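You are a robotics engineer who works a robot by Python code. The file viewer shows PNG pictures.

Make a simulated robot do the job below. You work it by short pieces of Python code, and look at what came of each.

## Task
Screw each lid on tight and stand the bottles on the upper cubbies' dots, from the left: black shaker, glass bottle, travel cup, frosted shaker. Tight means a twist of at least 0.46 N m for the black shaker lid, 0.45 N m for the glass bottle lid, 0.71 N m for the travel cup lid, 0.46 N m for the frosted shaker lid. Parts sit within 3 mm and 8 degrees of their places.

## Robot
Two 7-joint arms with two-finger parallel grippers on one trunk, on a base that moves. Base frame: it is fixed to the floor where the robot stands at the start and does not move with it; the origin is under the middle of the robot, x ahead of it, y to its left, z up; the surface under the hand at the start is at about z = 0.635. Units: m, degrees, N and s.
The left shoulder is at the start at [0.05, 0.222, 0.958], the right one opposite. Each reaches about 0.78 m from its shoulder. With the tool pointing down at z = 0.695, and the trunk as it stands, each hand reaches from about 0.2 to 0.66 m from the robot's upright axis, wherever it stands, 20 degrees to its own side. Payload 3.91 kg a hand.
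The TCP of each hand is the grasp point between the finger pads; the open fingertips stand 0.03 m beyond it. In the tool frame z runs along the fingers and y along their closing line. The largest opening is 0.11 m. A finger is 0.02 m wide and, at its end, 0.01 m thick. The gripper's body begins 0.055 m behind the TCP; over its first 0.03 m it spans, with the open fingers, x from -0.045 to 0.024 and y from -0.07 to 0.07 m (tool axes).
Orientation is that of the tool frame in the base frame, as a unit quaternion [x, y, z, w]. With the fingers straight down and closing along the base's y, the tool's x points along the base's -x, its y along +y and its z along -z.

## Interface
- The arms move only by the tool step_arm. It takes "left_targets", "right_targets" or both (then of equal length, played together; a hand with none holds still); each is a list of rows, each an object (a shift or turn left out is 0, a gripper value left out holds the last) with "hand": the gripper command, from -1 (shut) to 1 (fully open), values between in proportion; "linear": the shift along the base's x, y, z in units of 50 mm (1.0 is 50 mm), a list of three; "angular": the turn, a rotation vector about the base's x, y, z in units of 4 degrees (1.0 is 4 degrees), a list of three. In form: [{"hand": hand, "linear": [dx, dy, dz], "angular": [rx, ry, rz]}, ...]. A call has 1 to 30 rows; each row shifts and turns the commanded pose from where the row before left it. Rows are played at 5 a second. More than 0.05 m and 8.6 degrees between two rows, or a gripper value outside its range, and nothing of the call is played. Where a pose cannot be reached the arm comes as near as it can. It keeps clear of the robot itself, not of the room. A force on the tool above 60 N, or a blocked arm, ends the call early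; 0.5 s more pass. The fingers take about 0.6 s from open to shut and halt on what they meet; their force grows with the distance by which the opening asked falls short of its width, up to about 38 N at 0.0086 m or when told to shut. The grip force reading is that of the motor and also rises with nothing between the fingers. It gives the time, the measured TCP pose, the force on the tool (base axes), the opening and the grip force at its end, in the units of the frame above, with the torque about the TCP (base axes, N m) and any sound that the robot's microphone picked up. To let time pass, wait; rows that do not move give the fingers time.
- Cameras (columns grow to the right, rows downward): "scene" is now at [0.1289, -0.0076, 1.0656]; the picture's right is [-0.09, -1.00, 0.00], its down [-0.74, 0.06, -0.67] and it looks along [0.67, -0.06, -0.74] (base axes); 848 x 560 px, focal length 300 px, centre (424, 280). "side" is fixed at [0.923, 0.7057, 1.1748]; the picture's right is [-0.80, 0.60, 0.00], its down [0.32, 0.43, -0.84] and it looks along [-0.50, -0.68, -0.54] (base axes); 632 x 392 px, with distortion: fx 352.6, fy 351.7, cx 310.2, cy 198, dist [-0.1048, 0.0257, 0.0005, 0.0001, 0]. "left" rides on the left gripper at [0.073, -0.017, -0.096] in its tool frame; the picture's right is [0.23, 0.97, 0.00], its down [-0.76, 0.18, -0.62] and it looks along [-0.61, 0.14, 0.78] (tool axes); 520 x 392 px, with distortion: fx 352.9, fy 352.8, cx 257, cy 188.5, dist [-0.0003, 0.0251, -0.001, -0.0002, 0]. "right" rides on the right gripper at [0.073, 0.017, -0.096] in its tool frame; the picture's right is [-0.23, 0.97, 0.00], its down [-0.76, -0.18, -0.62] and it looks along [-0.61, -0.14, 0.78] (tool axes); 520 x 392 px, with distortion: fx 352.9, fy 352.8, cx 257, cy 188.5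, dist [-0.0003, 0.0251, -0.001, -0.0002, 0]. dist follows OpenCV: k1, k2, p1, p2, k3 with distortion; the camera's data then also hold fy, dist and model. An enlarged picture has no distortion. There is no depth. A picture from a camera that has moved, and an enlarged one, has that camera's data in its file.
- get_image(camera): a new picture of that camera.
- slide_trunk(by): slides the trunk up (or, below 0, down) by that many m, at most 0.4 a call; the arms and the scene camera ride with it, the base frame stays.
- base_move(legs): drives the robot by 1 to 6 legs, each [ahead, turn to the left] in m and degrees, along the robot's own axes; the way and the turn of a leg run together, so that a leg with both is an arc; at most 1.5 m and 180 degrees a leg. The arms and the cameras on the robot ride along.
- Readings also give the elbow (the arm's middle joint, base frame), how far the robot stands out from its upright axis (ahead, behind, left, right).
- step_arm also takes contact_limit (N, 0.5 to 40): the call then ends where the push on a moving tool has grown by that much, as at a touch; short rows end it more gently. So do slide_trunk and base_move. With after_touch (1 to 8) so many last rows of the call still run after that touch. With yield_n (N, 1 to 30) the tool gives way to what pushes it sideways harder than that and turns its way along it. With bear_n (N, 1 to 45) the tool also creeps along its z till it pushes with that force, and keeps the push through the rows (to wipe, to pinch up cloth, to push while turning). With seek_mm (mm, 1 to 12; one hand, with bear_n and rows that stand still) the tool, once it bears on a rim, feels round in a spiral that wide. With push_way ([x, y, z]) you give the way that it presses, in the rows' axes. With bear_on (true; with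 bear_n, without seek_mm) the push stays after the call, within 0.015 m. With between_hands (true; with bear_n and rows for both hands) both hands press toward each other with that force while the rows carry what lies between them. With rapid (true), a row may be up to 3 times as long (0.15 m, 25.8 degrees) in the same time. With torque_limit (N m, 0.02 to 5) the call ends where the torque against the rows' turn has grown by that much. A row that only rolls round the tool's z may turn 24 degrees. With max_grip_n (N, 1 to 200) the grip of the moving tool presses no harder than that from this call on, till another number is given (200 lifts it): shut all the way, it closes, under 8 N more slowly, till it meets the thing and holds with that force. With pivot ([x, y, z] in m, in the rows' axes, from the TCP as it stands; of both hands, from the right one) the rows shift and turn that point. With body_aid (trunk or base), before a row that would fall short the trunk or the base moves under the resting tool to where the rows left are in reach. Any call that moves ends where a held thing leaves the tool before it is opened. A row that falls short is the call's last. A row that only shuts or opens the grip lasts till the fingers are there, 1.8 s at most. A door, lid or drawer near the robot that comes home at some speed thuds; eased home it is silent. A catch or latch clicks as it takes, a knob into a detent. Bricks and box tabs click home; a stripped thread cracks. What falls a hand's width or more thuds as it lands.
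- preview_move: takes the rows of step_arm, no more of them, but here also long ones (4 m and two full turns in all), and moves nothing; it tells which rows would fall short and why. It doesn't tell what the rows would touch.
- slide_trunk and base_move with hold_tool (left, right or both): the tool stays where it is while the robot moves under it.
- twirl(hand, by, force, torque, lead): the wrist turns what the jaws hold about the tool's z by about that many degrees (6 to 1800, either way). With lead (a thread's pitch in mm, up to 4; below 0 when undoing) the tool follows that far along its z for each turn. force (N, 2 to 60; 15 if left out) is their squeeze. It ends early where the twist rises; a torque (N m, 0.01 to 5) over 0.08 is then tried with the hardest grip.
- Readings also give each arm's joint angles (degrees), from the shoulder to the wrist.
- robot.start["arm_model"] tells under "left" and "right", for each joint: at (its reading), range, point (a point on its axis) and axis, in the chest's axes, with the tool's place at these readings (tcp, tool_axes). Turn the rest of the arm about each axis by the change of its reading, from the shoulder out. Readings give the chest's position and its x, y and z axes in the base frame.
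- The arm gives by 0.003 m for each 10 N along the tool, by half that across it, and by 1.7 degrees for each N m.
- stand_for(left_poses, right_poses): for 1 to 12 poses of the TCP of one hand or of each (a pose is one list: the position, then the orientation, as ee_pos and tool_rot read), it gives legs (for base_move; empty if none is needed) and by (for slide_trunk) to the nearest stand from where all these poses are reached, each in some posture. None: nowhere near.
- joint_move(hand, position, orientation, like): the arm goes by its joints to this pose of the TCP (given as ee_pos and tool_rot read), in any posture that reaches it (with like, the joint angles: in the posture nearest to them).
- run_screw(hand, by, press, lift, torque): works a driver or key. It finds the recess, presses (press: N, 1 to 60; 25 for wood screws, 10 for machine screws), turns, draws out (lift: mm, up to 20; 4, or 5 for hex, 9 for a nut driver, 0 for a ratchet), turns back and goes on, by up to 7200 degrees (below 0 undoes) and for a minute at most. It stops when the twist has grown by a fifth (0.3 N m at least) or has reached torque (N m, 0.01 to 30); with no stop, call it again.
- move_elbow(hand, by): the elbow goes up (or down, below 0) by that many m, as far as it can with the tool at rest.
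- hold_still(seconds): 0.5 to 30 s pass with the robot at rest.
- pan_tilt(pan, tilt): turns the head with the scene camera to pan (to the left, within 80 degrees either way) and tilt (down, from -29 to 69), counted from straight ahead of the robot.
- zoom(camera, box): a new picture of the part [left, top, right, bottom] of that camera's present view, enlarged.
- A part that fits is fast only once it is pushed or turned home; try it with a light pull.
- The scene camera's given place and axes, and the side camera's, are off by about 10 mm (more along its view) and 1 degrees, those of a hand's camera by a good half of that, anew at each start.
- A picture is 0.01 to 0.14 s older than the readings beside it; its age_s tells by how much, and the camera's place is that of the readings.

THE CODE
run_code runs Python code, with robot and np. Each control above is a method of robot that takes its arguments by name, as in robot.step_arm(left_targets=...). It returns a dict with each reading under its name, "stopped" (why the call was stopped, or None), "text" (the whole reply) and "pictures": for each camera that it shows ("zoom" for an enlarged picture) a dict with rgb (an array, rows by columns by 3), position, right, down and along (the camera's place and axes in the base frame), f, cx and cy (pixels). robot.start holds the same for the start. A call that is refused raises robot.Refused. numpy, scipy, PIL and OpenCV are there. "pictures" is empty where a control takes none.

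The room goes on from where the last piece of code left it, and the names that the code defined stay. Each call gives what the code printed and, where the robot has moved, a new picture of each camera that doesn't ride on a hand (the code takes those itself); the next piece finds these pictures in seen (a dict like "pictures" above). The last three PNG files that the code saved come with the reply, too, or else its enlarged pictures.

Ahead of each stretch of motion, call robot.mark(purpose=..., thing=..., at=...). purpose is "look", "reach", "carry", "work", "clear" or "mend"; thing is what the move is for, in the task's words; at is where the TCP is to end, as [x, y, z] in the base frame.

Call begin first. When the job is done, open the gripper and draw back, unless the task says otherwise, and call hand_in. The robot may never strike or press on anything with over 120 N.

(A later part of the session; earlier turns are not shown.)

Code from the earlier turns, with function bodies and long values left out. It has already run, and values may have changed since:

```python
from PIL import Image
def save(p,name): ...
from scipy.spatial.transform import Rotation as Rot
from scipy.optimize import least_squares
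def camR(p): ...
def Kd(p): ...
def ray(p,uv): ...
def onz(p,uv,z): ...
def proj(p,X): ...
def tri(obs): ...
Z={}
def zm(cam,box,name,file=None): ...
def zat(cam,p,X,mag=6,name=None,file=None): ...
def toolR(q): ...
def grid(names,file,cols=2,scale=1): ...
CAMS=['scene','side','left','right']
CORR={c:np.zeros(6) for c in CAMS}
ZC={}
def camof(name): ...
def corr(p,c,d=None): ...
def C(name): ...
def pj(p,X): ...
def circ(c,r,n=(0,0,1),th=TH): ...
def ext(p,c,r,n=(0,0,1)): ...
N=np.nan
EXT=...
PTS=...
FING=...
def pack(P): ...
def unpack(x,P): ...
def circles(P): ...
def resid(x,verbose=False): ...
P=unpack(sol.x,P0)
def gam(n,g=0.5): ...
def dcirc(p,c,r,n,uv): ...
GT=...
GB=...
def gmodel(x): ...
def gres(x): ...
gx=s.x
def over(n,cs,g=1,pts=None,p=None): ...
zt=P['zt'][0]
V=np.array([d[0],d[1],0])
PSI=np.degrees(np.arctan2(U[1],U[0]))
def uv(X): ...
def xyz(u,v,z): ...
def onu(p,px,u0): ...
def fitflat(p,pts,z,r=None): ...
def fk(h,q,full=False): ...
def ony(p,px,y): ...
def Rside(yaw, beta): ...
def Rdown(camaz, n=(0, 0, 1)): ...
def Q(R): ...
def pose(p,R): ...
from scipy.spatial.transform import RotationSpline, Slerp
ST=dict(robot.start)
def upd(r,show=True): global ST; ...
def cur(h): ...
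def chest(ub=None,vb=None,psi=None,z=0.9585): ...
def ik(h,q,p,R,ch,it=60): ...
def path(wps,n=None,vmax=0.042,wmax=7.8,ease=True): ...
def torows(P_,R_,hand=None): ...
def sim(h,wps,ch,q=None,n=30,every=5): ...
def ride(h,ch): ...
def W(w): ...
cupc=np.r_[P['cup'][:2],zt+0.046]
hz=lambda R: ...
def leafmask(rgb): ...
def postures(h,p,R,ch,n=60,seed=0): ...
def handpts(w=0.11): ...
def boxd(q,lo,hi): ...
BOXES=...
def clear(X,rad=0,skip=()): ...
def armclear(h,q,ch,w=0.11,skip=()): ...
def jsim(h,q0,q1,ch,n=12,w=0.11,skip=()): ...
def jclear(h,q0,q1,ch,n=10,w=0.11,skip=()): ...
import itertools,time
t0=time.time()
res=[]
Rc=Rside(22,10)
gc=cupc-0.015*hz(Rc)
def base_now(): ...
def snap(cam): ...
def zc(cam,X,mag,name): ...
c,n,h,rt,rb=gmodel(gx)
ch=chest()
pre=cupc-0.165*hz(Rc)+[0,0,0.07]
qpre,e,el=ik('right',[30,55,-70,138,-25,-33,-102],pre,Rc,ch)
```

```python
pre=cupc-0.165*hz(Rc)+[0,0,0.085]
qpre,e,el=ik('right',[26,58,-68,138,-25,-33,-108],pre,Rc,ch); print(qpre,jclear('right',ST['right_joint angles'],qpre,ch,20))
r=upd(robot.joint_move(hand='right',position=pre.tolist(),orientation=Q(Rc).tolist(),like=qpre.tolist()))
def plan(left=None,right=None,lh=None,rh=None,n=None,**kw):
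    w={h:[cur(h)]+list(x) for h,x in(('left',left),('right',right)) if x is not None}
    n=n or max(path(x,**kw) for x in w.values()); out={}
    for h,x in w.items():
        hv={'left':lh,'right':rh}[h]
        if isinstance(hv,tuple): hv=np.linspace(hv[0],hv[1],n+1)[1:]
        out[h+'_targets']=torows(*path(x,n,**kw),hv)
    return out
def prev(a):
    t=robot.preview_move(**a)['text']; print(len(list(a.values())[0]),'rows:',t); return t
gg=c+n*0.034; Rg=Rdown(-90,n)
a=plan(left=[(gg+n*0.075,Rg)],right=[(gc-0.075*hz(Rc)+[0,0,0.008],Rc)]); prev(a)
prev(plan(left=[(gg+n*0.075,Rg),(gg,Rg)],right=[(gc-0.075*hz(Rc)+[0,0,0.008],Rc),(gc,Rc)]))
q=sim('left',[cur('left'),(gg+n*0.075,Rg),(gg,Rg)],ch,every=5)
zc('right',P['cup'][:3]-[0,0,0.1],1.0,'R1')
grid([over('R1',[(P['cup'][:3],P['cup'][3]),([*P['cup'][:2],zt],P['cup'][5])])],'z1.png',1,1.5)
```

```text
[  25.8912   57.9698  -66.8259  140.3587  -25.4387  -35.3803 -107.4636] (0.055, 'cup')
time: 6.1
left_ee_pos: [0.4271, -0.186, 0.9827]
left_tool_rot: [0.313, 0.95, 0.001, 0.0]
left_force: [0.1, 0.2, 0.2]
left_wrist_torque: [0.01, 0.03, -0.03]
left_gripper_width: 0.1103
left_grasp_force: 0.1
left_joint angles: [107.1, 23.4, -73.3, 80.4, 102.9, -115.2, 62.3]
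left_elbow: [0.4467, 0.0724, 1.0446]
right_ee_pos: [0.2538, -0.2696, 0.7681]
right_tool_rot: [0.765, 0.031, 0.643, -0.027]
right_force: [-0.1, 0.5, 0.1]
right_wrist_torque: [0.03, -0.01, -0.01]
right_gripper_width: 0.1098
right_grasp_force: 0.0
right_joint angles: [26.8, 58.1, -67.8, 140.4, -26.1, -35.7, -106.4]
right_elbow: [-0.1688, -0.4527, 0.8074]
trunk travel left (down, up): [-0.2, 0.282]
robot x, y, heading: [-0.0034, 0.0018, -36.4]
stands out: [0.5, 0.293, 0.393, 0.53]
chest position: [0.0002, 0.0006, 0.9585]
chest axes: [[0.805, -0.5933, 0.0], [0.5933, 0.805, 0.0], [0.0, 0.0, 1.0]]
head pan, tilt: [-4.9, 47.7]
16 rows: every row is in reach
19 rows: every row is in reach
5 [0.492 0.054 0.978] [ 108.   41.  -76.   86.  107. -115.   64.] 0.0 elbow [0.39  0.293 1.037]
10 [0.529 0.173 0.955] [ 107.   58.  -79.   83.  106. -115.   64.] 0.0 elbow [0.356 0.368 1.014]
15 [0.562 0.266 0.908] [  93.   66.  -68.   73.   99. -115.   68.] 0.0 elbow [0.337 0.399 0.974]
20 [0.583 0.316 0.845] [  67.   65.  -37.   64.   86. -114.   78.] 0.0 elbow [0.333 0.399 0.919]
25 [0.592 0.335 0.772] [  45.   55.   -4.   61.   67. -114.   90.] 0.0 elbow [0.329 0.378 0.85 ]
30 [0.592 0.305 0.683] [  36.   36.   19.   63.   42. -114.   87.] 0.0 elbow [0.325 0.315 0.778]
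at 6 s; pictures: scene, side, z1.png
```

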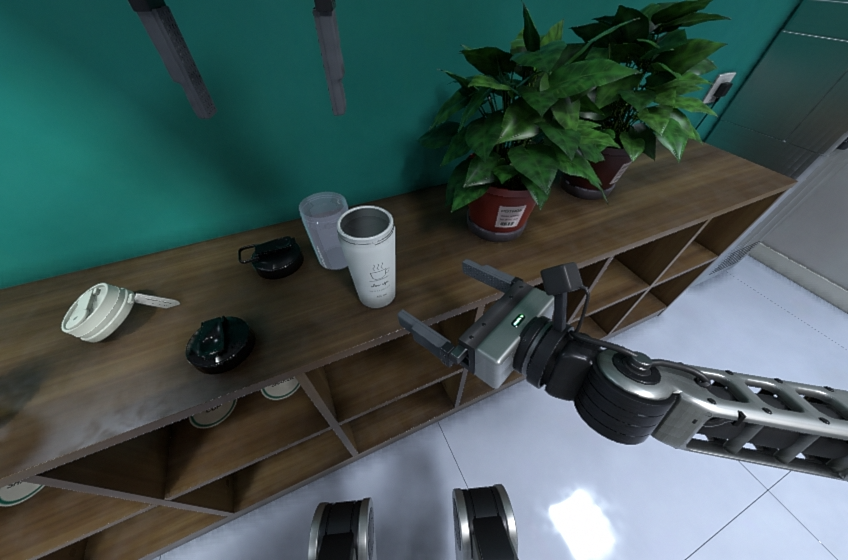

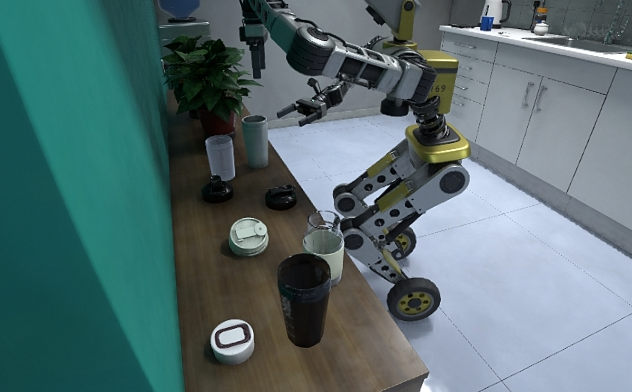

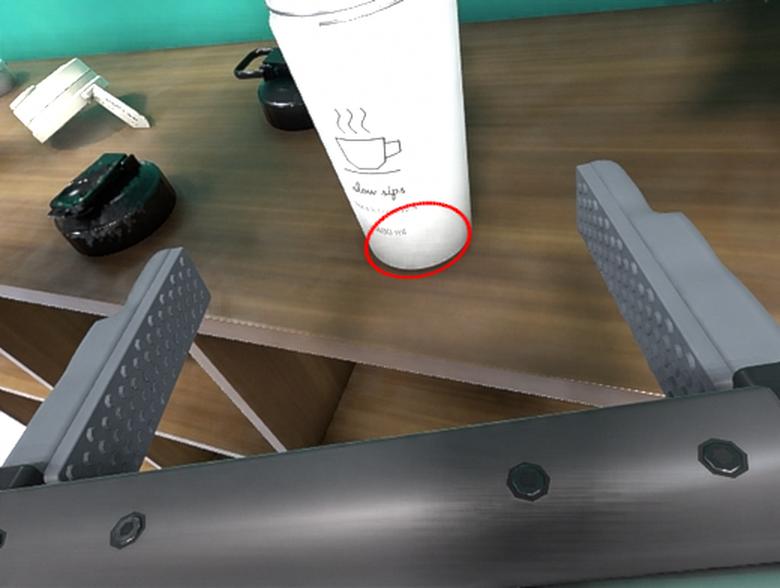

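```python
zc('right',gx[:3],5,'R1_green'); zc('right',P['A'][:3],5,'R1_A'); zc('right',[*P['cup'][:2],zt],4,'R1_cupB'); zc('scene',P['A'][:3],6,'S1_A'); zc('scene',P['B'][:3],6,'S1_B')
CMD={}
def still(k,hand=None): return [({'hand':hand} if hand is not None else {'linear':[0,0,0]}) for _ in range(k)]
def rowsfor(h,wps,n=None,hand=None,start=None,**kw):
    w=[start or cur(h)]+list(wps); n=n or path(w,**kw)
    if isinstance(hand,tuple): hand=np.linspace(hand[0],hand[1],n+1)[1:]
    CMD[h]=wps[-1]
    return torows(*path(w,n,**kw),hand)
def both(l,r):
    n=max(len(l),len(r)); return dict(left_targets=l+still(n-len(l)),right_targets=r+still(n-len(r)))
L=rowsfor('left',[(xyz(0.565,0.25,0.90),Slerp([0,1],Rot.from_matrix([cur('left')[1],Rg]))(0.7).as_matrix()),(gg+n*0.07,Rg)])
Rr=rowsfor('right',[(gc-0.07*hz(Rc)+[0,0,0.012],Rc),(gc,Rc)],n=11)+still(1,1.0)+still(3,-1.0)
a=both(L,Rr); prev(a)
robot.mark(purpose="reach",thing="travel cup and travel cup lid",at=gc.tolist())
r=upd(robot.step_arm(**a))
def poserr(h,p,R):
    p2,R2=cur(h); return (uv(p2-p)*1000).round(1), np.degrees(Rot.from_matrix(R2@R.T).as_rotvec()).round(2)
print(poserr('right',gc,Rc),poserr('left',gg+n*0.07,Rg))
zc('left',gx[:3]+n*0.02,2.2,'L2_green'); zc('right',gc,1,'R2')
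grid([over('L2_green',[(c,rb,n),(c+n*h,rt,n)]),over('R2',[([*P['cup'][:2],zt],P['cup'][5])])],'z1.png',2,1.5)
```

```text
17 rows: every row is in reach
time: 9.9
left_ee_pos: [0.6639, 0.1412, 0.747]
left_tool_rot: [-0.582, 0.787, -0.118, -0.168]
left_force: [0.8, 0.1, -0.5]
left_wrist_torque: [0.03, -0.02, 0.03]
left_gripper_width: 0.1103
left_grasp_force: 0.0
left_joint angles: [96.1, 73.4, -106.8, 62.2, 120.7, -79.6, 93.2]
left_elbow: [0.4216, 0.3131, 0.9657]
right_ee_pos: [0.4027, -0.2577, 0.6823]
right_tool_rot: [0.766, 0.034, 0.641, -0.024]
right_force: [0.2, 0.4, -0.4]
right_wrist_torque: [0.02, -0.02, -0.03]
right_gripper_width: 0.0706
right_grasp_force: 37.9
right_joint angles: [34.5, 28.7, -71.6, 102.5, -29.5, -26.5, -106.6]
right_elbow: [-0.0419, -0.4033, 0.7419]
left joints allow a turn about the tool's z of: [260.0, -80.0]
right joints allow a turn about the tool's z of: [160.0, -140.0]
trunk travel left (down, up): [-0.2, 0.282]
robot x, y, heading: [-0.0034, 0.0018, -36.4]
stands out: [0.53, 0.293, 0.633, 0.413]
chest position: [-0.0001, 0.0007, 0.9595]
chest axes: [[0.805, -0.5933, 0.0], [0.5933, 0.805, 0.0], [0.0, 0.0, 1.0]]
head pan, tilt: [-4.9, 47.7]
(array([ 0.3, -0.5, -0.1]), array([-0.4 ,  0.14,  0.02])) (array([-0.7, -1.4, -0.5]), array([-0.01, -0.15,  0.11]))
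at 10 s; pictures: scene, side, z1.png
```

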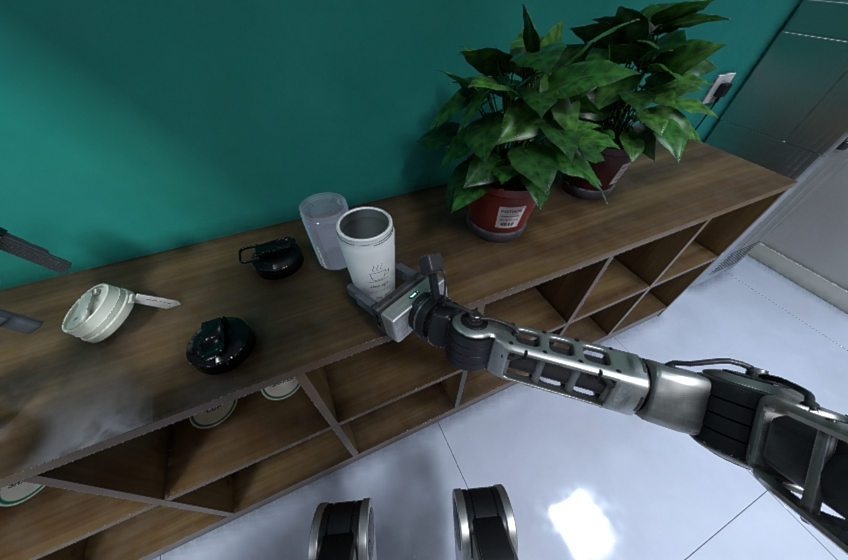

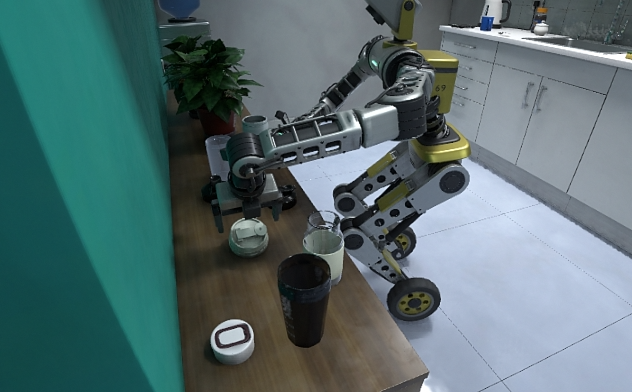

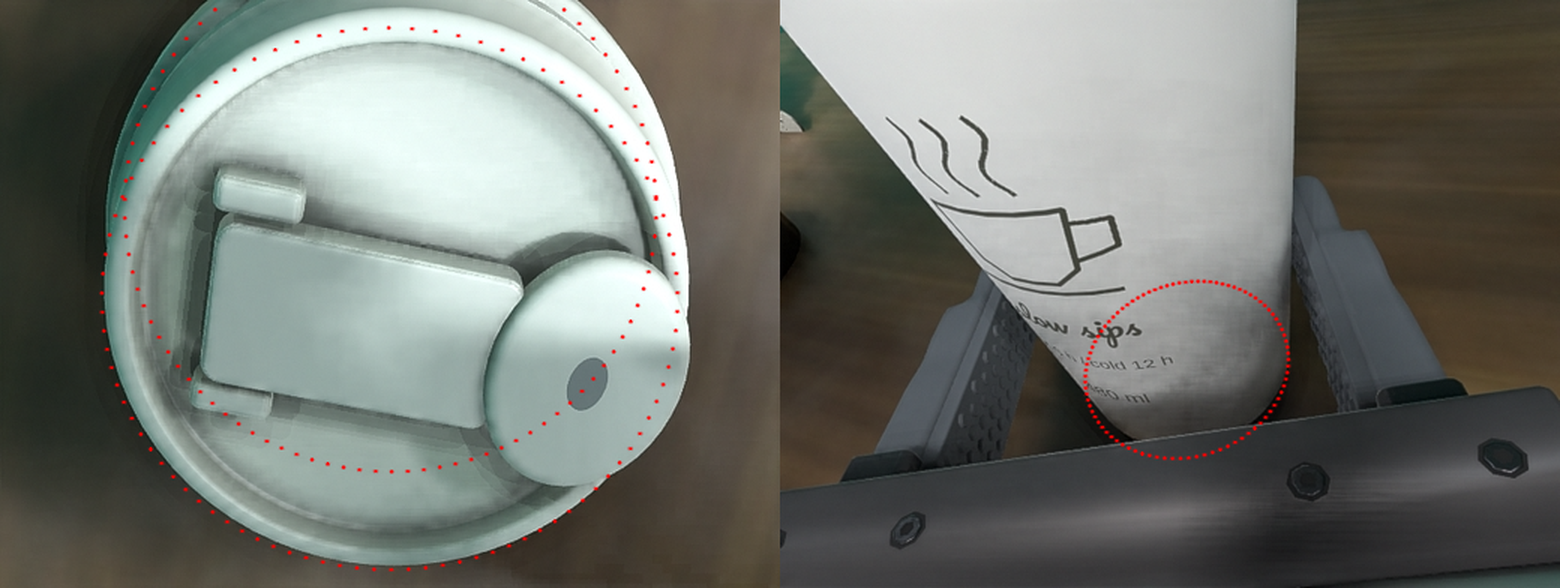

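```python
zc('left',gx[:3]+n*0.02,1.5,'L2_green'); zc('scene',P['cup'][:3]-[0,0,.03],5,'S2_cup'); zc('side',P['cup'][:3]-[0,0,.03],6,'D2_cup')
Image.fromarray(over('L2_green',[(c,rb,n),(c+n*h,rt,n)])).resize((1040,784),Image.LANCZOS).save('z1.png')
Image.fromarray(over('R1_green',[(c,rb,n),(c+n*h,rt,n)])).resize((1040,784),Image.LANCZOS).save('z2.png')
grid([over('S2_cup',[(P['cup'][:3],P['cup'][3])]),over('D2_cup',[(P['cup'][:3],P['cup'][3])])],'z3.png',2)
```

```text
at 10 s; pictures: z1.png, z2.png, z3.png
```

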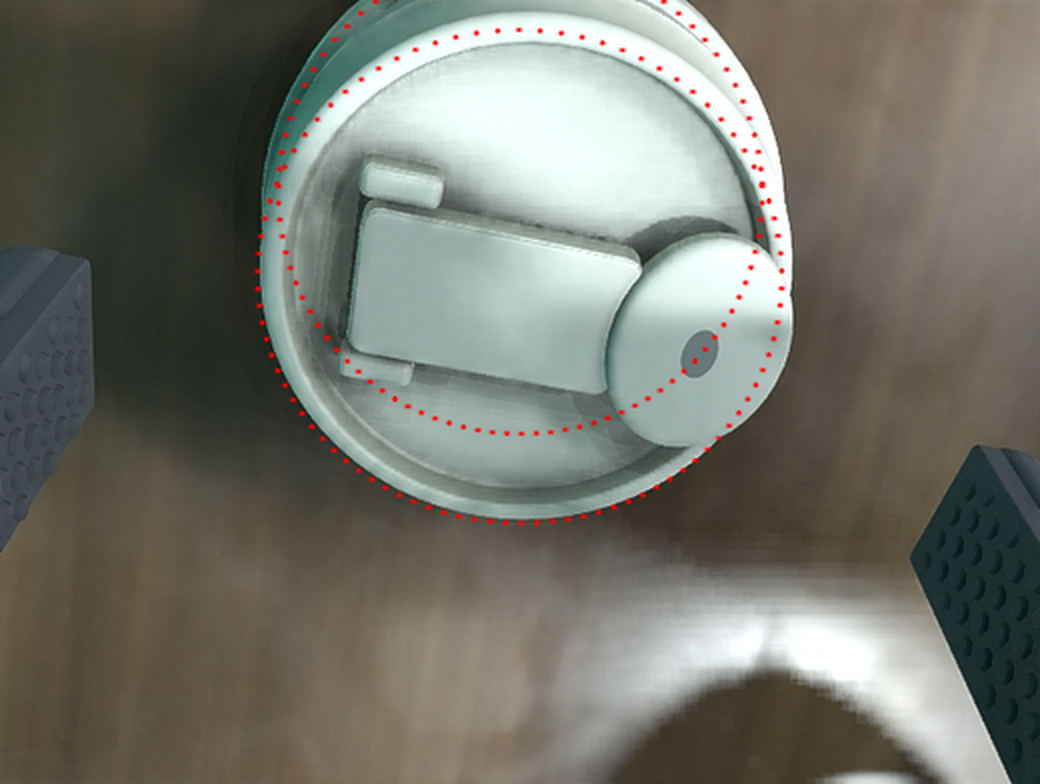

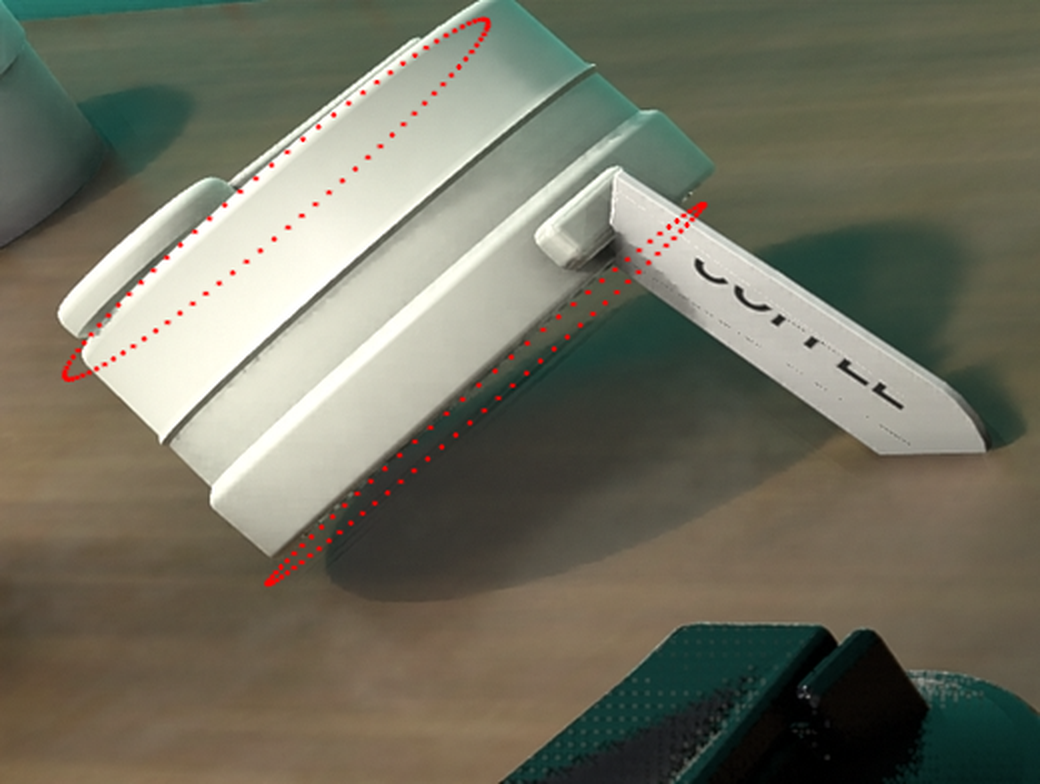

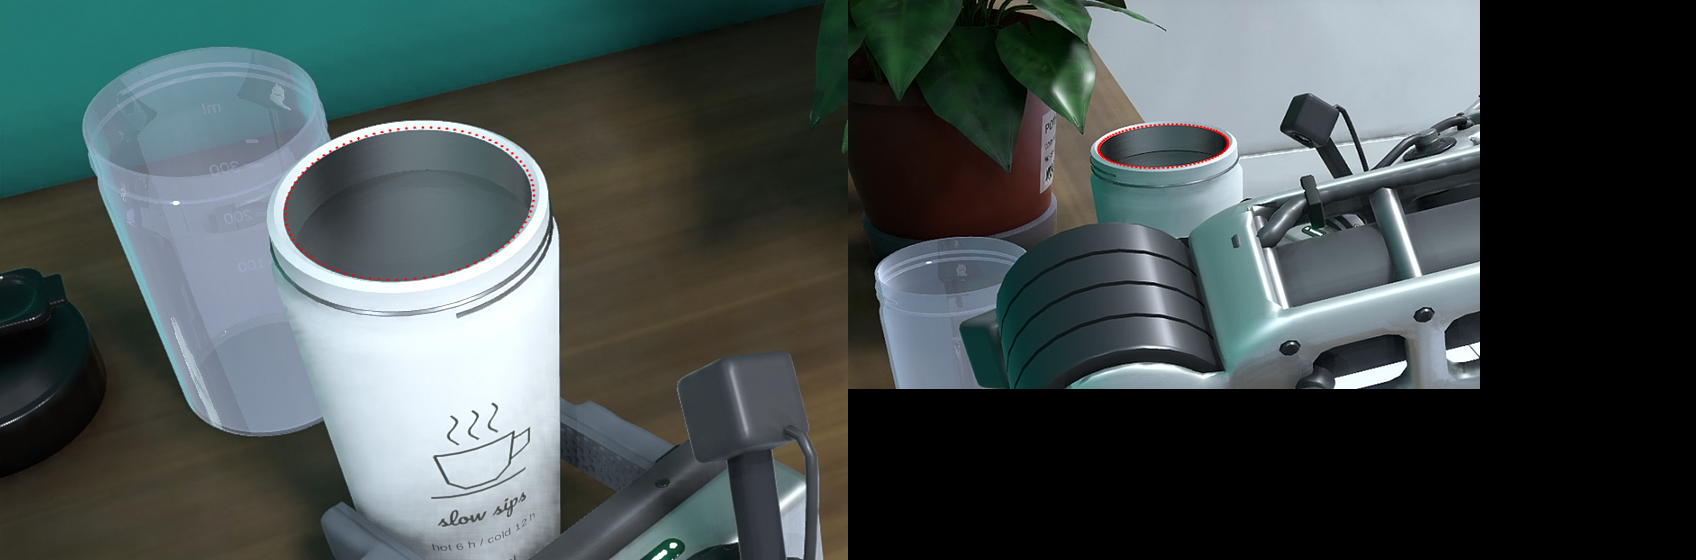

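```python
A_=P['A']
grid([over('R1_A',[(A_[:3],A_[3]),([*A_[:2],zt],A_[3])],0.5),over('R1_cupB',[([*P['cup'][:2],zt],P['cup'][5])])],'z1.png',2,1.5)
B_=P['B']
grid([over('S1_A',[(A_[:3],A_[3]),([*A_[:2],zt],A_[3])],0.5),over('S1_B',[(B_[:3],B_[3]),([*B_[:2],zt],B_[3])],0.5)],'z2.png',1)
grid([Z['S1_green']['rgb'],Z['S1_cup']['rgb']],'z3.png',1)
```

```text
at 10 s; pictures: z1.png, z2.png, z3.png
```

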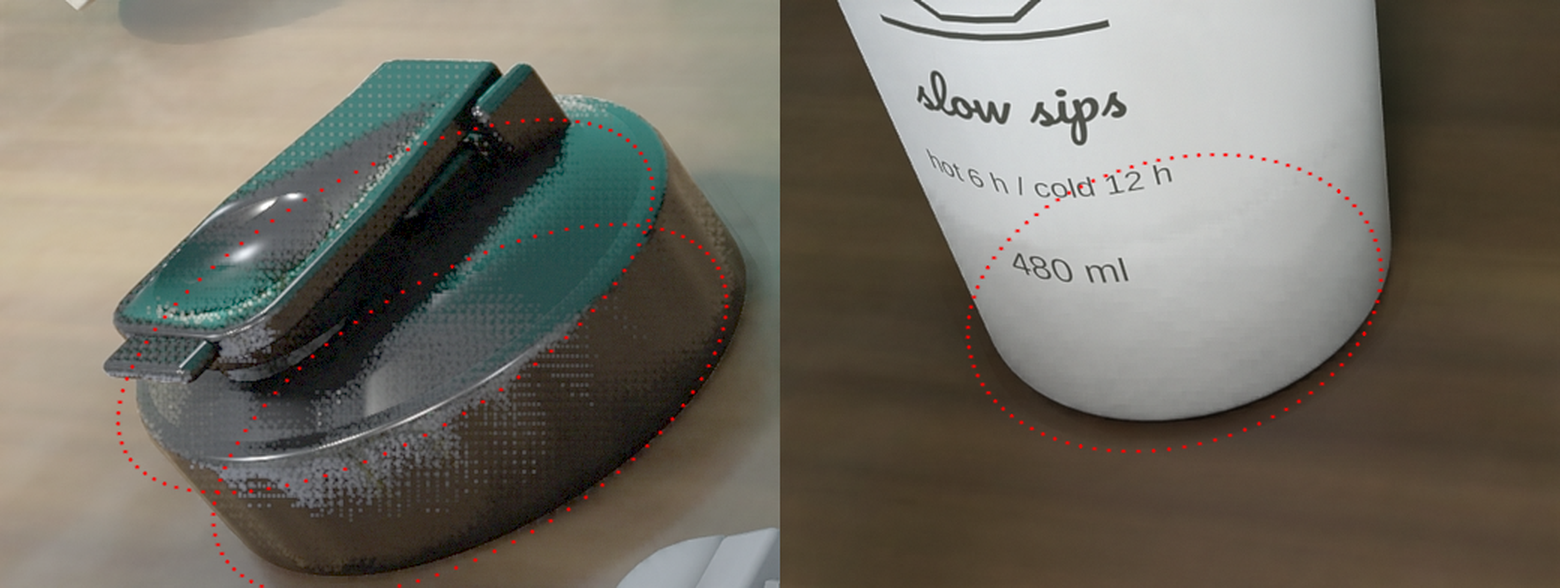

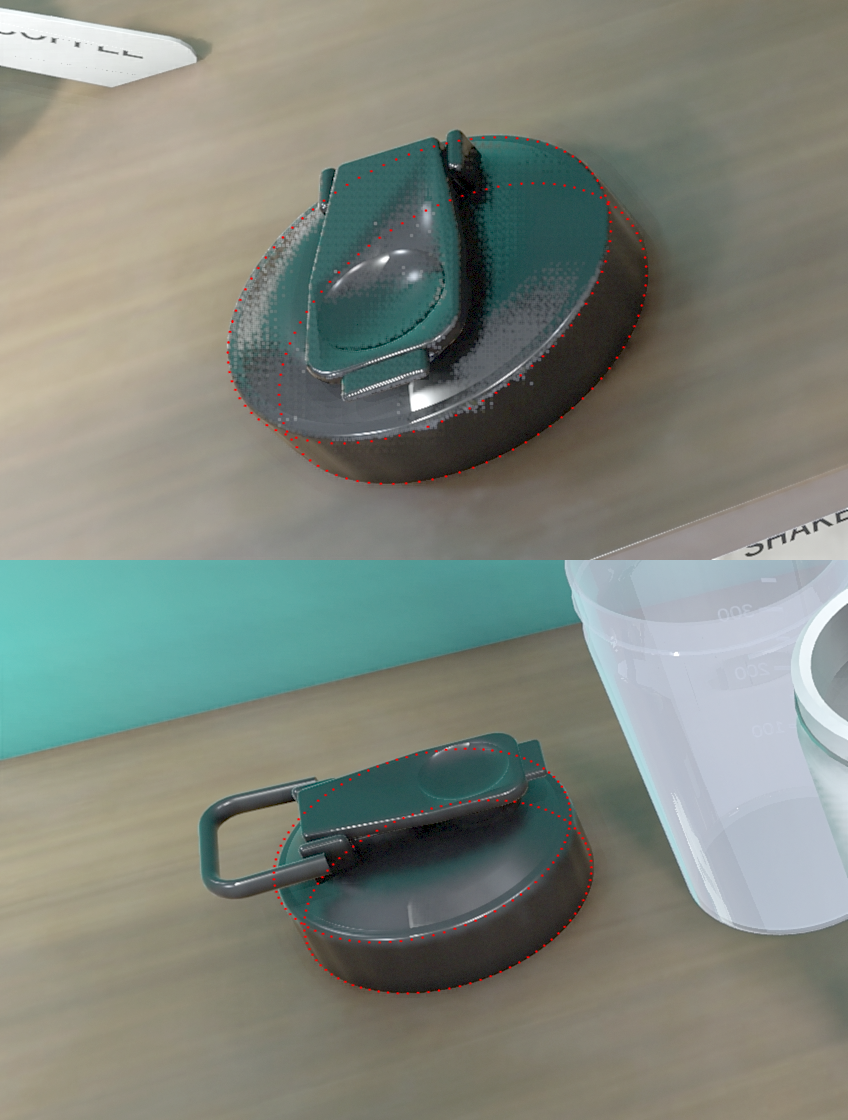

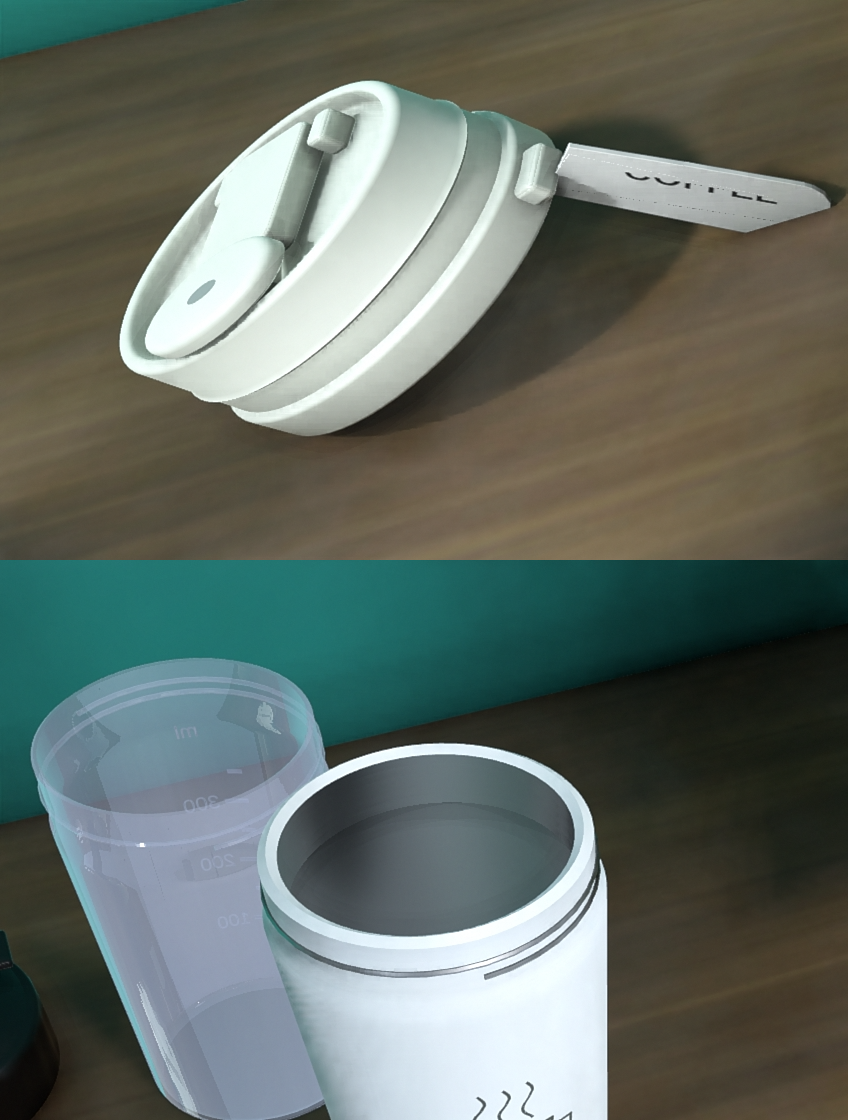

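```python
def sc_(t,k): return tuple(np.array(t,float)/k)
EXT+=[('AT','R1_A',sc_((137,666,95,462),1.5)),('AB','R1_A',sc_((N,746,N,576),1.5)),
('AT','S1_A',(227,610,135,441)),('AB','S1_A',(N,648,N,484)),('BT','S1_B',(277,N,N,380)),('BB','S1_B',(N,593,N,432)),
('cupI','S1_cup',(276,575,194,376)),('cupO','S1_cup',(257,596,183,N)),('frost','S1_cup',(31,313,98,257)),('cupB','R1_cupB',sc_((N,611,N,421),1.5))]
PTS+=[('thr','S1_cup',(485,417)),('gdot','S1_green',(201,291)),('gdot','L2_green',(350,177)),('stip','S1_green',(831,206)),('stip','R1_green',(493.5,224.5)),
('root','S1_green',(569,143)),('root','R1_green',(308.5,84)),('root','S0_green',(532,283)),('root','L0_green',(146,198)),('root','R0_green',(352,240)),
('cut','S1_green',(747,232)),('cut','R1_green',(440,227.5)),('cut','S0_green',(611,446))]
GT['S1_green']=[(120,345),(133,297),(175,228),(240,157),(305,107),(370,81)]
GT['L2_green']=[sc_(t,2) for t in [(261,270),(275,350),(322,430),(402,490),(520,519),(620,500),(690,455)]]
GB['S1_green']=[(305,436),(350,424),(420,375),(490,298),(540,220)]
GB['R1_green']=[(136,278),(357,82),(200,225),(260,168)]
GM={'R1_green':[(80.5,220.5),(298,33),(185,121)],'S1_green':[(220,403),(290,371),(360,308),(430,222),(466,140)],'S0_green':[(190,406),(280,381),(360,333),(430,270),(459,215)]}
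P0={k:np.array(v,float) for k,v in P.items()}
P0['A']=np.r_[P['A'],P['A'][3]];P0['B']=np.r_[P['B'],P['B'][3]]
P0['root']=xyz(0.593,0.2402,0.6832);P0['cut']=xyz(0.587,0.22,0.64);P0['green']=np.r_[gx,0.022,0.0425]
SHOTS=['L0','R0','R1','L2','S1']
for s_ in SHOTS: P0[s_]=np.zeros(6)
TH2=np.linspace(0,2*np.pi,241)
def resid(x,verbose=False):
    P=unpack(x,P0); r=[]; cs=circles(P); cam={}
    def G(n):
        if n not in cam: cam[n]=corr(Z[n],camof(n),P[camof(n)]+(P[n[:2]] if n[:2] in P else 0))
        return cam[n]
    for k,n,e in EXT:
        d=(ext(G(n),*cs[k])-np.array(e)); 
        if verbose and np.nanmax(np.abs(d))>2: print(k,n,d.round(1))
        r+=list(d[~np.isnan(d)]/(3 if k=='cupB' else 1.5))
    for k,n,uv_ in PTS:
        d=pj(G(n),P[k])[0]-uv_; r+=list(d/1.5)
        if verbose and np.abs(d).max()>2: print(k,n,d.round(1))
    c,nn,h,rt,rb=gmodel(P['green']); hm,rm=P['green'][8:]
    for D,cc,rr in((GT,c+nn*h,rt),(GB,c,rb),(GM,c+nn*hm,rm)):
        for k in D:
            d=dcirc(G(k),cc,rr,nn,D[k]); r+=list(d/2)
            if verbose and np.abs(d).max()>2.5: print('green',k,d.round(1))
    f=P['fing']
    for h,sy,sx,o,n,uv_ in FING:
        X=np.array(robot.start[h+'_ee_pos'])+toolR(robot.start[h+'_tool_rot'])@np.array([sx*f[0],sy*(f[1]+o*0.009),f[2]])
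        g_=corr(Z[n],camof(n),P[camof(n)])
        d=pj(g_,X)[0]-uv_; r+=list(d/(5 if n[0] in 'LR' else 2))
        if verbose and np.abs(d).max()>3: print(h,sy,sx,n,d.round(1))
    r+=list((f-[0.0097,0.0555,0.03])/0.0007); r.append((P['zt'][0]-0.635)/0.004)
    for s_ in SHOTS: r+=list(P[s_][:3]/np.radians(0.12))+list(P[s_][3:]/0.0006)
    for c in CAMS:
        s=1 if c in('scene','side') else 0.6
        r+=list(P[c][:3]/np.radians(s*0.8))+list(P[c][3:]/(s*np.array([.008,.008,.015])))
    return np.array(r)
t0=time.time()
sol=least_squares(resid,pack(P0),loss='soft_l1',x_scale=0.01,max_nfev=25)
P=unpack(sol.x,P0); resid(sol.x,True); print(time.time()-t0,sol.cost,len(sol.fun))
sd=unpack(np.sqrt(np.diag(np.linalg.inv(sol.jac.T@sol.jac))),P0)
for k in P: print(k,P[k],sd[k][:4])
```

```text
cupI D0_cup [ 0.1 -0.2 -2.1  0.9]
cupO S0_cup [ nan -0.4  2.   nan]
frost R0_frost [-3.   1.9 -0.1 -1.1]
frostB D0_AB [ nan -0.8  nan  2.4]
cupB D0_AB [ 1.6  1.7  nan -2.8]
AT D0_AB [ 1.  -2.1  nan  nan]
AT R1_A [-0.8  0.1  1.5  3.2]
cupO S1_cup [-1.4  0.1  2.3  nan]
cut S1_green [-2.5  0.6]
green S0_green [-0.2 -0.1 -2.9 -3.9 -0.7  1.1  0.5]
green D0_green [ 0.4 -1.1 -0.9  0.2 -2.9]
green L2_green [-0.1 -0.2 -0.  -0.3  0.3 -0.3 -2.5]
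green D0_green [ 1.  -0.1 -3.5 -3.  -0.  -2.8]
green S1_green [ 0.9 -0.  -1.3 -2.9 -0.8]
green S0_green [-0.1 -2.8 -4.9 -3.   0.5]
right 1 -1 R0_f2 [ 0.1 -8.1]
28.33476948738098 47.33726283184393 339
zt [0.6381] [0.001]
cup [ 0.4178 -0.2561  0.7986  0.0349  0.0398  0.0334] [0.0006 0.0005 0.001  0.0001]
frost [ 0.548  -0.2515  0.7636  0.0393  0.0358] [0.0008 0.0005 0.001  0.0002]
black [0.693  0.3779 0.7916 0.0406] [0.0011 0.0011 0.001  0.0002]
glass [0.5766 0.284  0.7847 0.0309] [0.0009 0.0008 0.001  0.0002]
A [ 0.4856 -0.0134  0.66    0.0436  0.0445] [0.0006 0.0004 0.001  0.0001]
B [ 0.6118 -0.1574  0.6604  0.0448  0.0461] [0.0009 0.0005 0.0012 0.0003]
W [0.8086 0.3268 0.6675 0.0358 0.035 ] [0.0013 0.0011 0.0014 0.0005]
gdot [0.6303 0.1257 0.6926] [0.0008 0.0006 0.001 ]
stip [0.6265 0.0176 0.6377] [0.001  0.0005 0.0012]
thr [ 0.3795 -0.2443  0.7877] [0.0006 0.0006 0.0011]
fing [0.0096 0.0558 0.029 ] [0.0002 0.0002 0.0009]
scene [-0.006   0.0073 -0.0023  0.0016 -0.0029  0.0095] [0.0018 0.0015 0.0012 0.0007]
side [ 0.0072  0.0085  0.0094 -0.006   0.0004  0.0032] [0.0022 0.0019 0.002  0.0017]
left [ 0.0013 -0.0001  0.0072  0.0008 -0.0007  0.0088] [0.0033 0.0032 0.0026 0.0006]
right [ 0.0103 -0.0081 -0.0012  0.0047 -0.006  -0.0082] [0.0025 0.0024 0.0023 0.0005]
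root [0.6376 0.053  0.6847] [0.001  0.0005 0.0011]
cut [0.6329 0.039  0.6369] [0.0014 0.0007 0.0013]
green [0.652  0.1033 0.6552 0.117  0.4007 0.0345 0.0408 0.045  0.0206 0.0437] [0.0008 0.0006 0.0011 0.0075]
L0 [ 0.0005 -0.0003  0.0009 -0.0001 -0.0002  0.0001] [0.002  0.002  0.0021 0.0005]
R0 [0.0007 0.0004 0.0001 0.0001 0.0001 0.0001] [0.0019 0.0018 0.0017 0.0005]
R1 [-0.0016 -0.0024  0.     -0.0006  0.0004 -0.0002] [0.0025 0.0025 0.0018 0.0008]
L2 [-0.0003 -0.0006 -0.0002 -0.0004  0.0001 -0.    ] [0.002  0.0022 0.0021 0.0007]
S1 [ 0.0003 -0.0007 -0.0006 -0.0004  0.0001  0.0003] [0.0012 0.0012 0.001  0.0006]
at 10 s; pictures: none, as the robot has not moved
```

```python
for c_ in CAMS: CORR[c_]=P[c_].copy()
zt=P['zt'][0]; BOXES['top'][1][2]=zt
gx=P['green'][:8].copy(); c,n,h,rt,rb=gmodel(gx)
gg=c+n*0.029; Rg=Rdown(-90,n)
L=rowsfor('left',[(gg,Rg)],n=5,hand=1.0)+still(1,1.0)+still(1,-1.0)
a=dict(left_targets=L); prev(a)
robot.mark(purpose="reach",thing="travel cup lid",at=gg.tolist())
r=upd(robot.step_arm(**a,max_grip_n=16))
print(poserr('left',gg,Rg))
zc('left',gx[:3]+n*0.02,1.0,'L3'); zc('scene',gx[:3],5,'S3_green')
grid([over('L3',[(c,rb,n),(c+n*h,rt,n)]),over('S3_green',[(c,rb,n),(c+n*h,rt,n)])],'z1.png',2,1.2)
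```

```text
7 rows: every row is in reach
time: 12.6
left_ee_pos: [0.6555, 0.1146, 0.6828]
left_tool_rot: [-0.581, 0.789, -0.12, -0.159]
left_force: [-0.1, -0.1, -0.7]
left_mean force: [0.14, 0.03, 0.03]
left_wrist_torque: [-0.03, 0.03, 0.01]
left_gripper_width: 0.0893
left_grasp_force: 13.6
left_joint angles: [86.9, 70.7, -107.1, 64.5, 122.1, -68.2, 93.4]
left_elbow: [0.4253, 0.301, 0.9471]
right_ee_pos: [0.4027, -0.2577, 0.6823]
right_tool_rot: [0.766, 0.034, 0.641, -0.024]
right_force: [-0.8, 0.2, 0.3]
right_mean force: [-0.12, 0.04, -0.16]
right_wrist_torque: [0.01, -0.01, 0.0]
right_gripper_width: 0.0706
right_grasp_force: 38.1
right_joint angles: [34.5, 28.7, -71.6, 102.5, -29.5, -26.5, -106.6]
right_elbow: [-0.0419, -0.4033, 0.7419]
left joints allow a turn about the tool's z of: [270.0, -80.0]
trunk travel left (down, up): [-0.2, 0.282]
robot x, y, heading: [-0.0034, 0.0018, -36.4]
stands out: [0.53, 0.293, 0.603, 0.413]
chest position: [-0.0001, 0.0007, 0.9595]
chest axes: [[0.805, -0.5933, 0.0], [0.5933, 0.805, 0.0], [0.0, 0.0, 1.0]]
head pan, tilt: [-4.9, 47.7]
(array([0.1, 0.6, 0.9]), array([-0.27,  0.24,  0.05]))
at 13 s; pictures: scene, side
```

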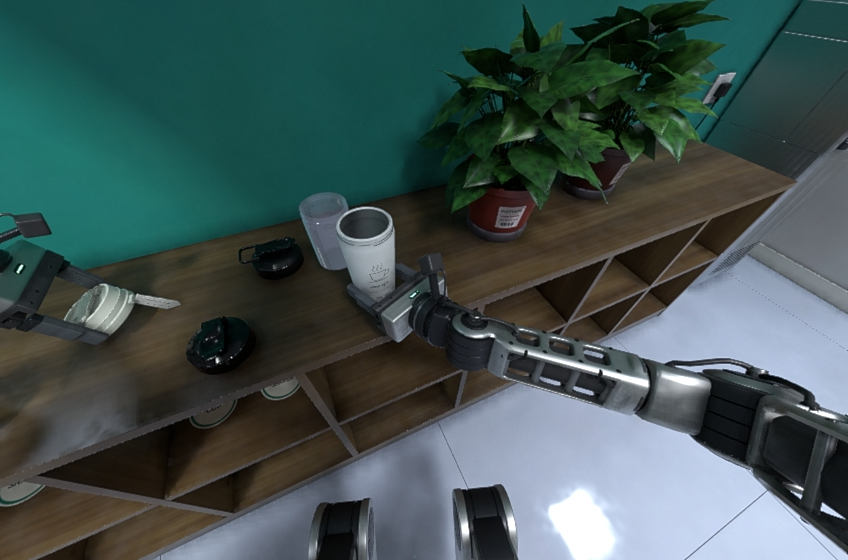

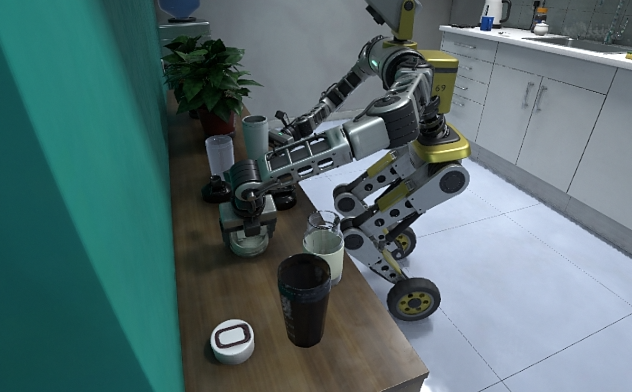

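View /workdir/runs/start0/z1.png

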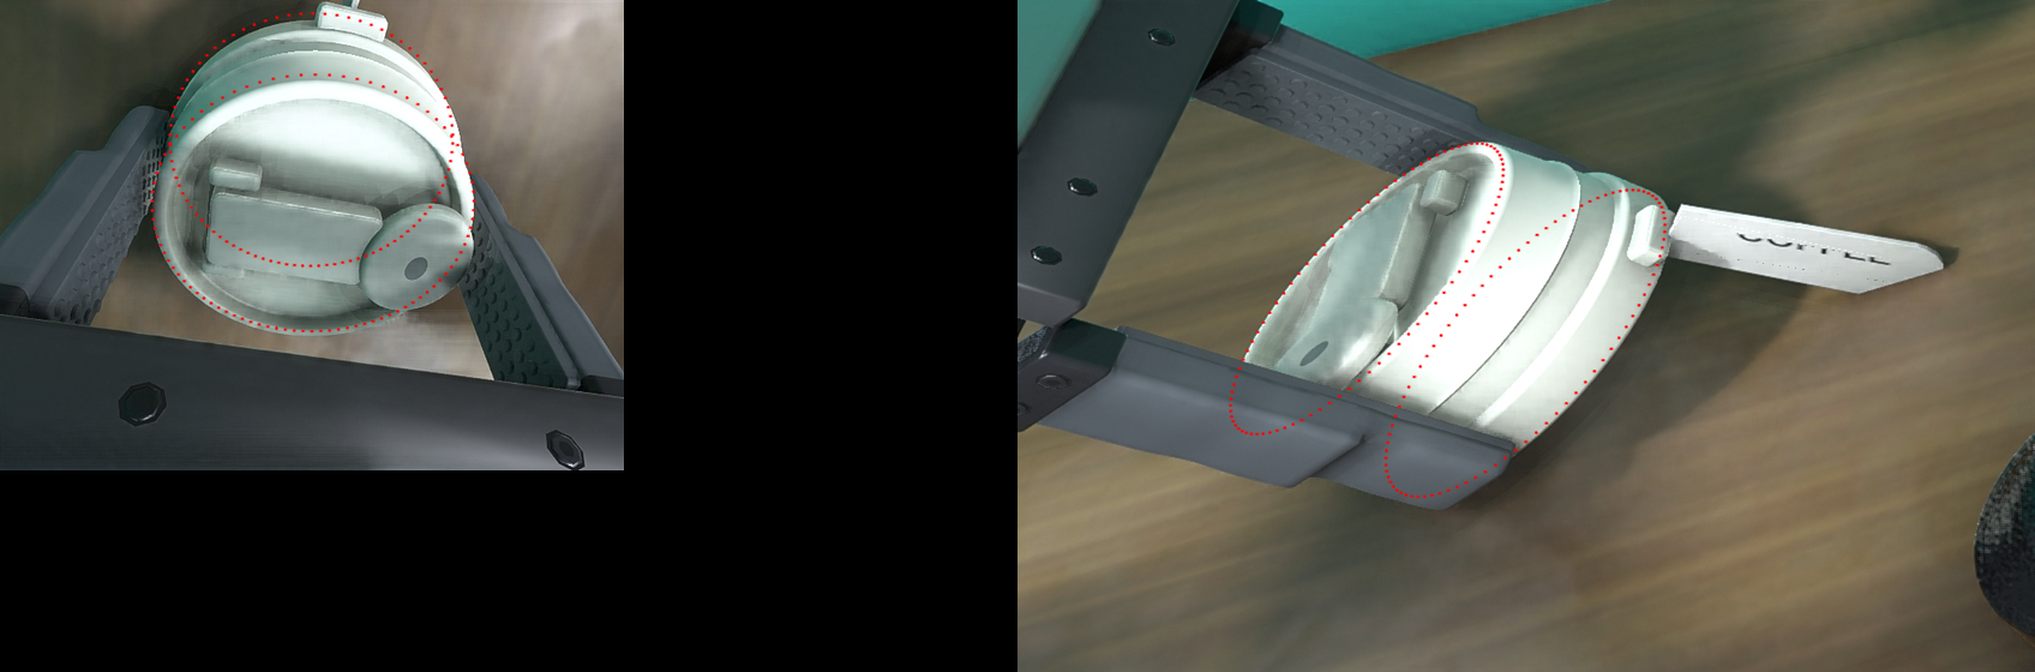

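```python
spot=xyz(0.455,-0.02,0); rim_h=P['cup'][2]-zt
gc2=np.r_[spot[:2],gc[2]]-0.015*hz(Rc)
hov=np.r_[spot[:2],zt+rim_h+0.029+0.018]; Rt=Rdown(-90)
Rmid=Slerp([0,1],Rot.from_matrix([Rg,Rt]))
L=rowsfor('left',[(gg+[0,0,0.045]+n*0.01,Rmid(0.15).as_matrix()),(xyz(0.53,0.17,0.875),Rmid(0.8).as_matrix()),(hov+[0,0,0.058]+0.02*V,Rt),(hov,Rt)],start=(gg,Rg))
Rr=rowsfor('right',[(gc*0.8+gc2*0.2+[0,0,0.012],Rc),(gc*0.15+gc2*0.85+[0,0,0.012],Rc),(gc2,Rc)],n=9,start=(gc,Rc))
a=both(L,Rr); prev(a)
robot.mark(purpose="carry",thing="travel cup lid",at=hov.tolist())
r=upd(robot.step_arm(left_targets=a['left_targets'],right_targets=a['right_targets']))
print(poserr('left',hov,Rt),poserr('right',gc2,Rc))
rimc=np.r_[spot[:2],zt+rim_h]
zc('left',hov,1.0,'L4'); zc('scene',rimc+[0,0,.015],6,'S4'); zc('side',rimc+[0,0,.015],6,'D4')
lb=hov-[0,0,0.029]
cs=[(rimc,0.0349),(lb,0.045),(lb+[0,0,h],rt)]
grid([over('S4',cs),over('D4',cs),over('L4',cs)],'a4.png',2)
```

```text
14 rows: every row is in reach
time: 15.9
left_ee_pos: [0.429, -0.1551, 0.8452]
left_tool_rot: [-0.595, 0.804, 0.0, -0.002]
left_force: [0.4, 0.0, -0.9]
left_wrist_torque: [-0.01, -0.01, 0.0]
left_gripper_width: 0.0893
left_grasp_force: 14.8
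left_joint angles: [112.9, 34.8, -105.1, 100.6, 108.3, -85.0, 171.9]
left_elbow: [0.4541, 0.1302, 1.0547]
right_ee_pos: [0.4123, -0.1553, 0.6809]
right_tool_rot: [0.766, 0.032, 0.642, -0.025]
right_force: [-1.4, -0.2, -0.4]
right_wrist_torque: [-0.01, 0.04, 0.0]
right_gripper_width: 0.0706
right_grasp_force: 37.8
right_joint angles: [30.7, 15.0, -75.6, 101.1, -34.3, -37.6, -110.6]
right_elbow: [-0.0014, -0.3484, 0.7119]
left joints allow a turn about the tool's z of: [340.0, 0.0]
right joints allow a turn about the tool's z of: [80.0, -130.0]
trunk travel left (down, up): [-0.2, 0.282]
robot x, y, heading: [-0.0034, 0.0018, -36.4]
stands out: [0.501, 0.293, 0.442, 0.337]
chest position: [-0.0001, 0.0007, 0.9594]
chest axes: [[0.805, -0.5933, 0.0], [0.5933, 0.805, 0.0001], [-0.0001, 0.0, 1.0]]
head pan, tilt: [-4.9, 47.7]
(array([ 0.7, -0.8, -0.4]), array([-0.14,  0.18,  0.27])) (array([-1.3, -0.3, -1.5]), array([-0.17,  0.06, -0.08]))
at 16 s; pictures: scene, side, a4.png
```

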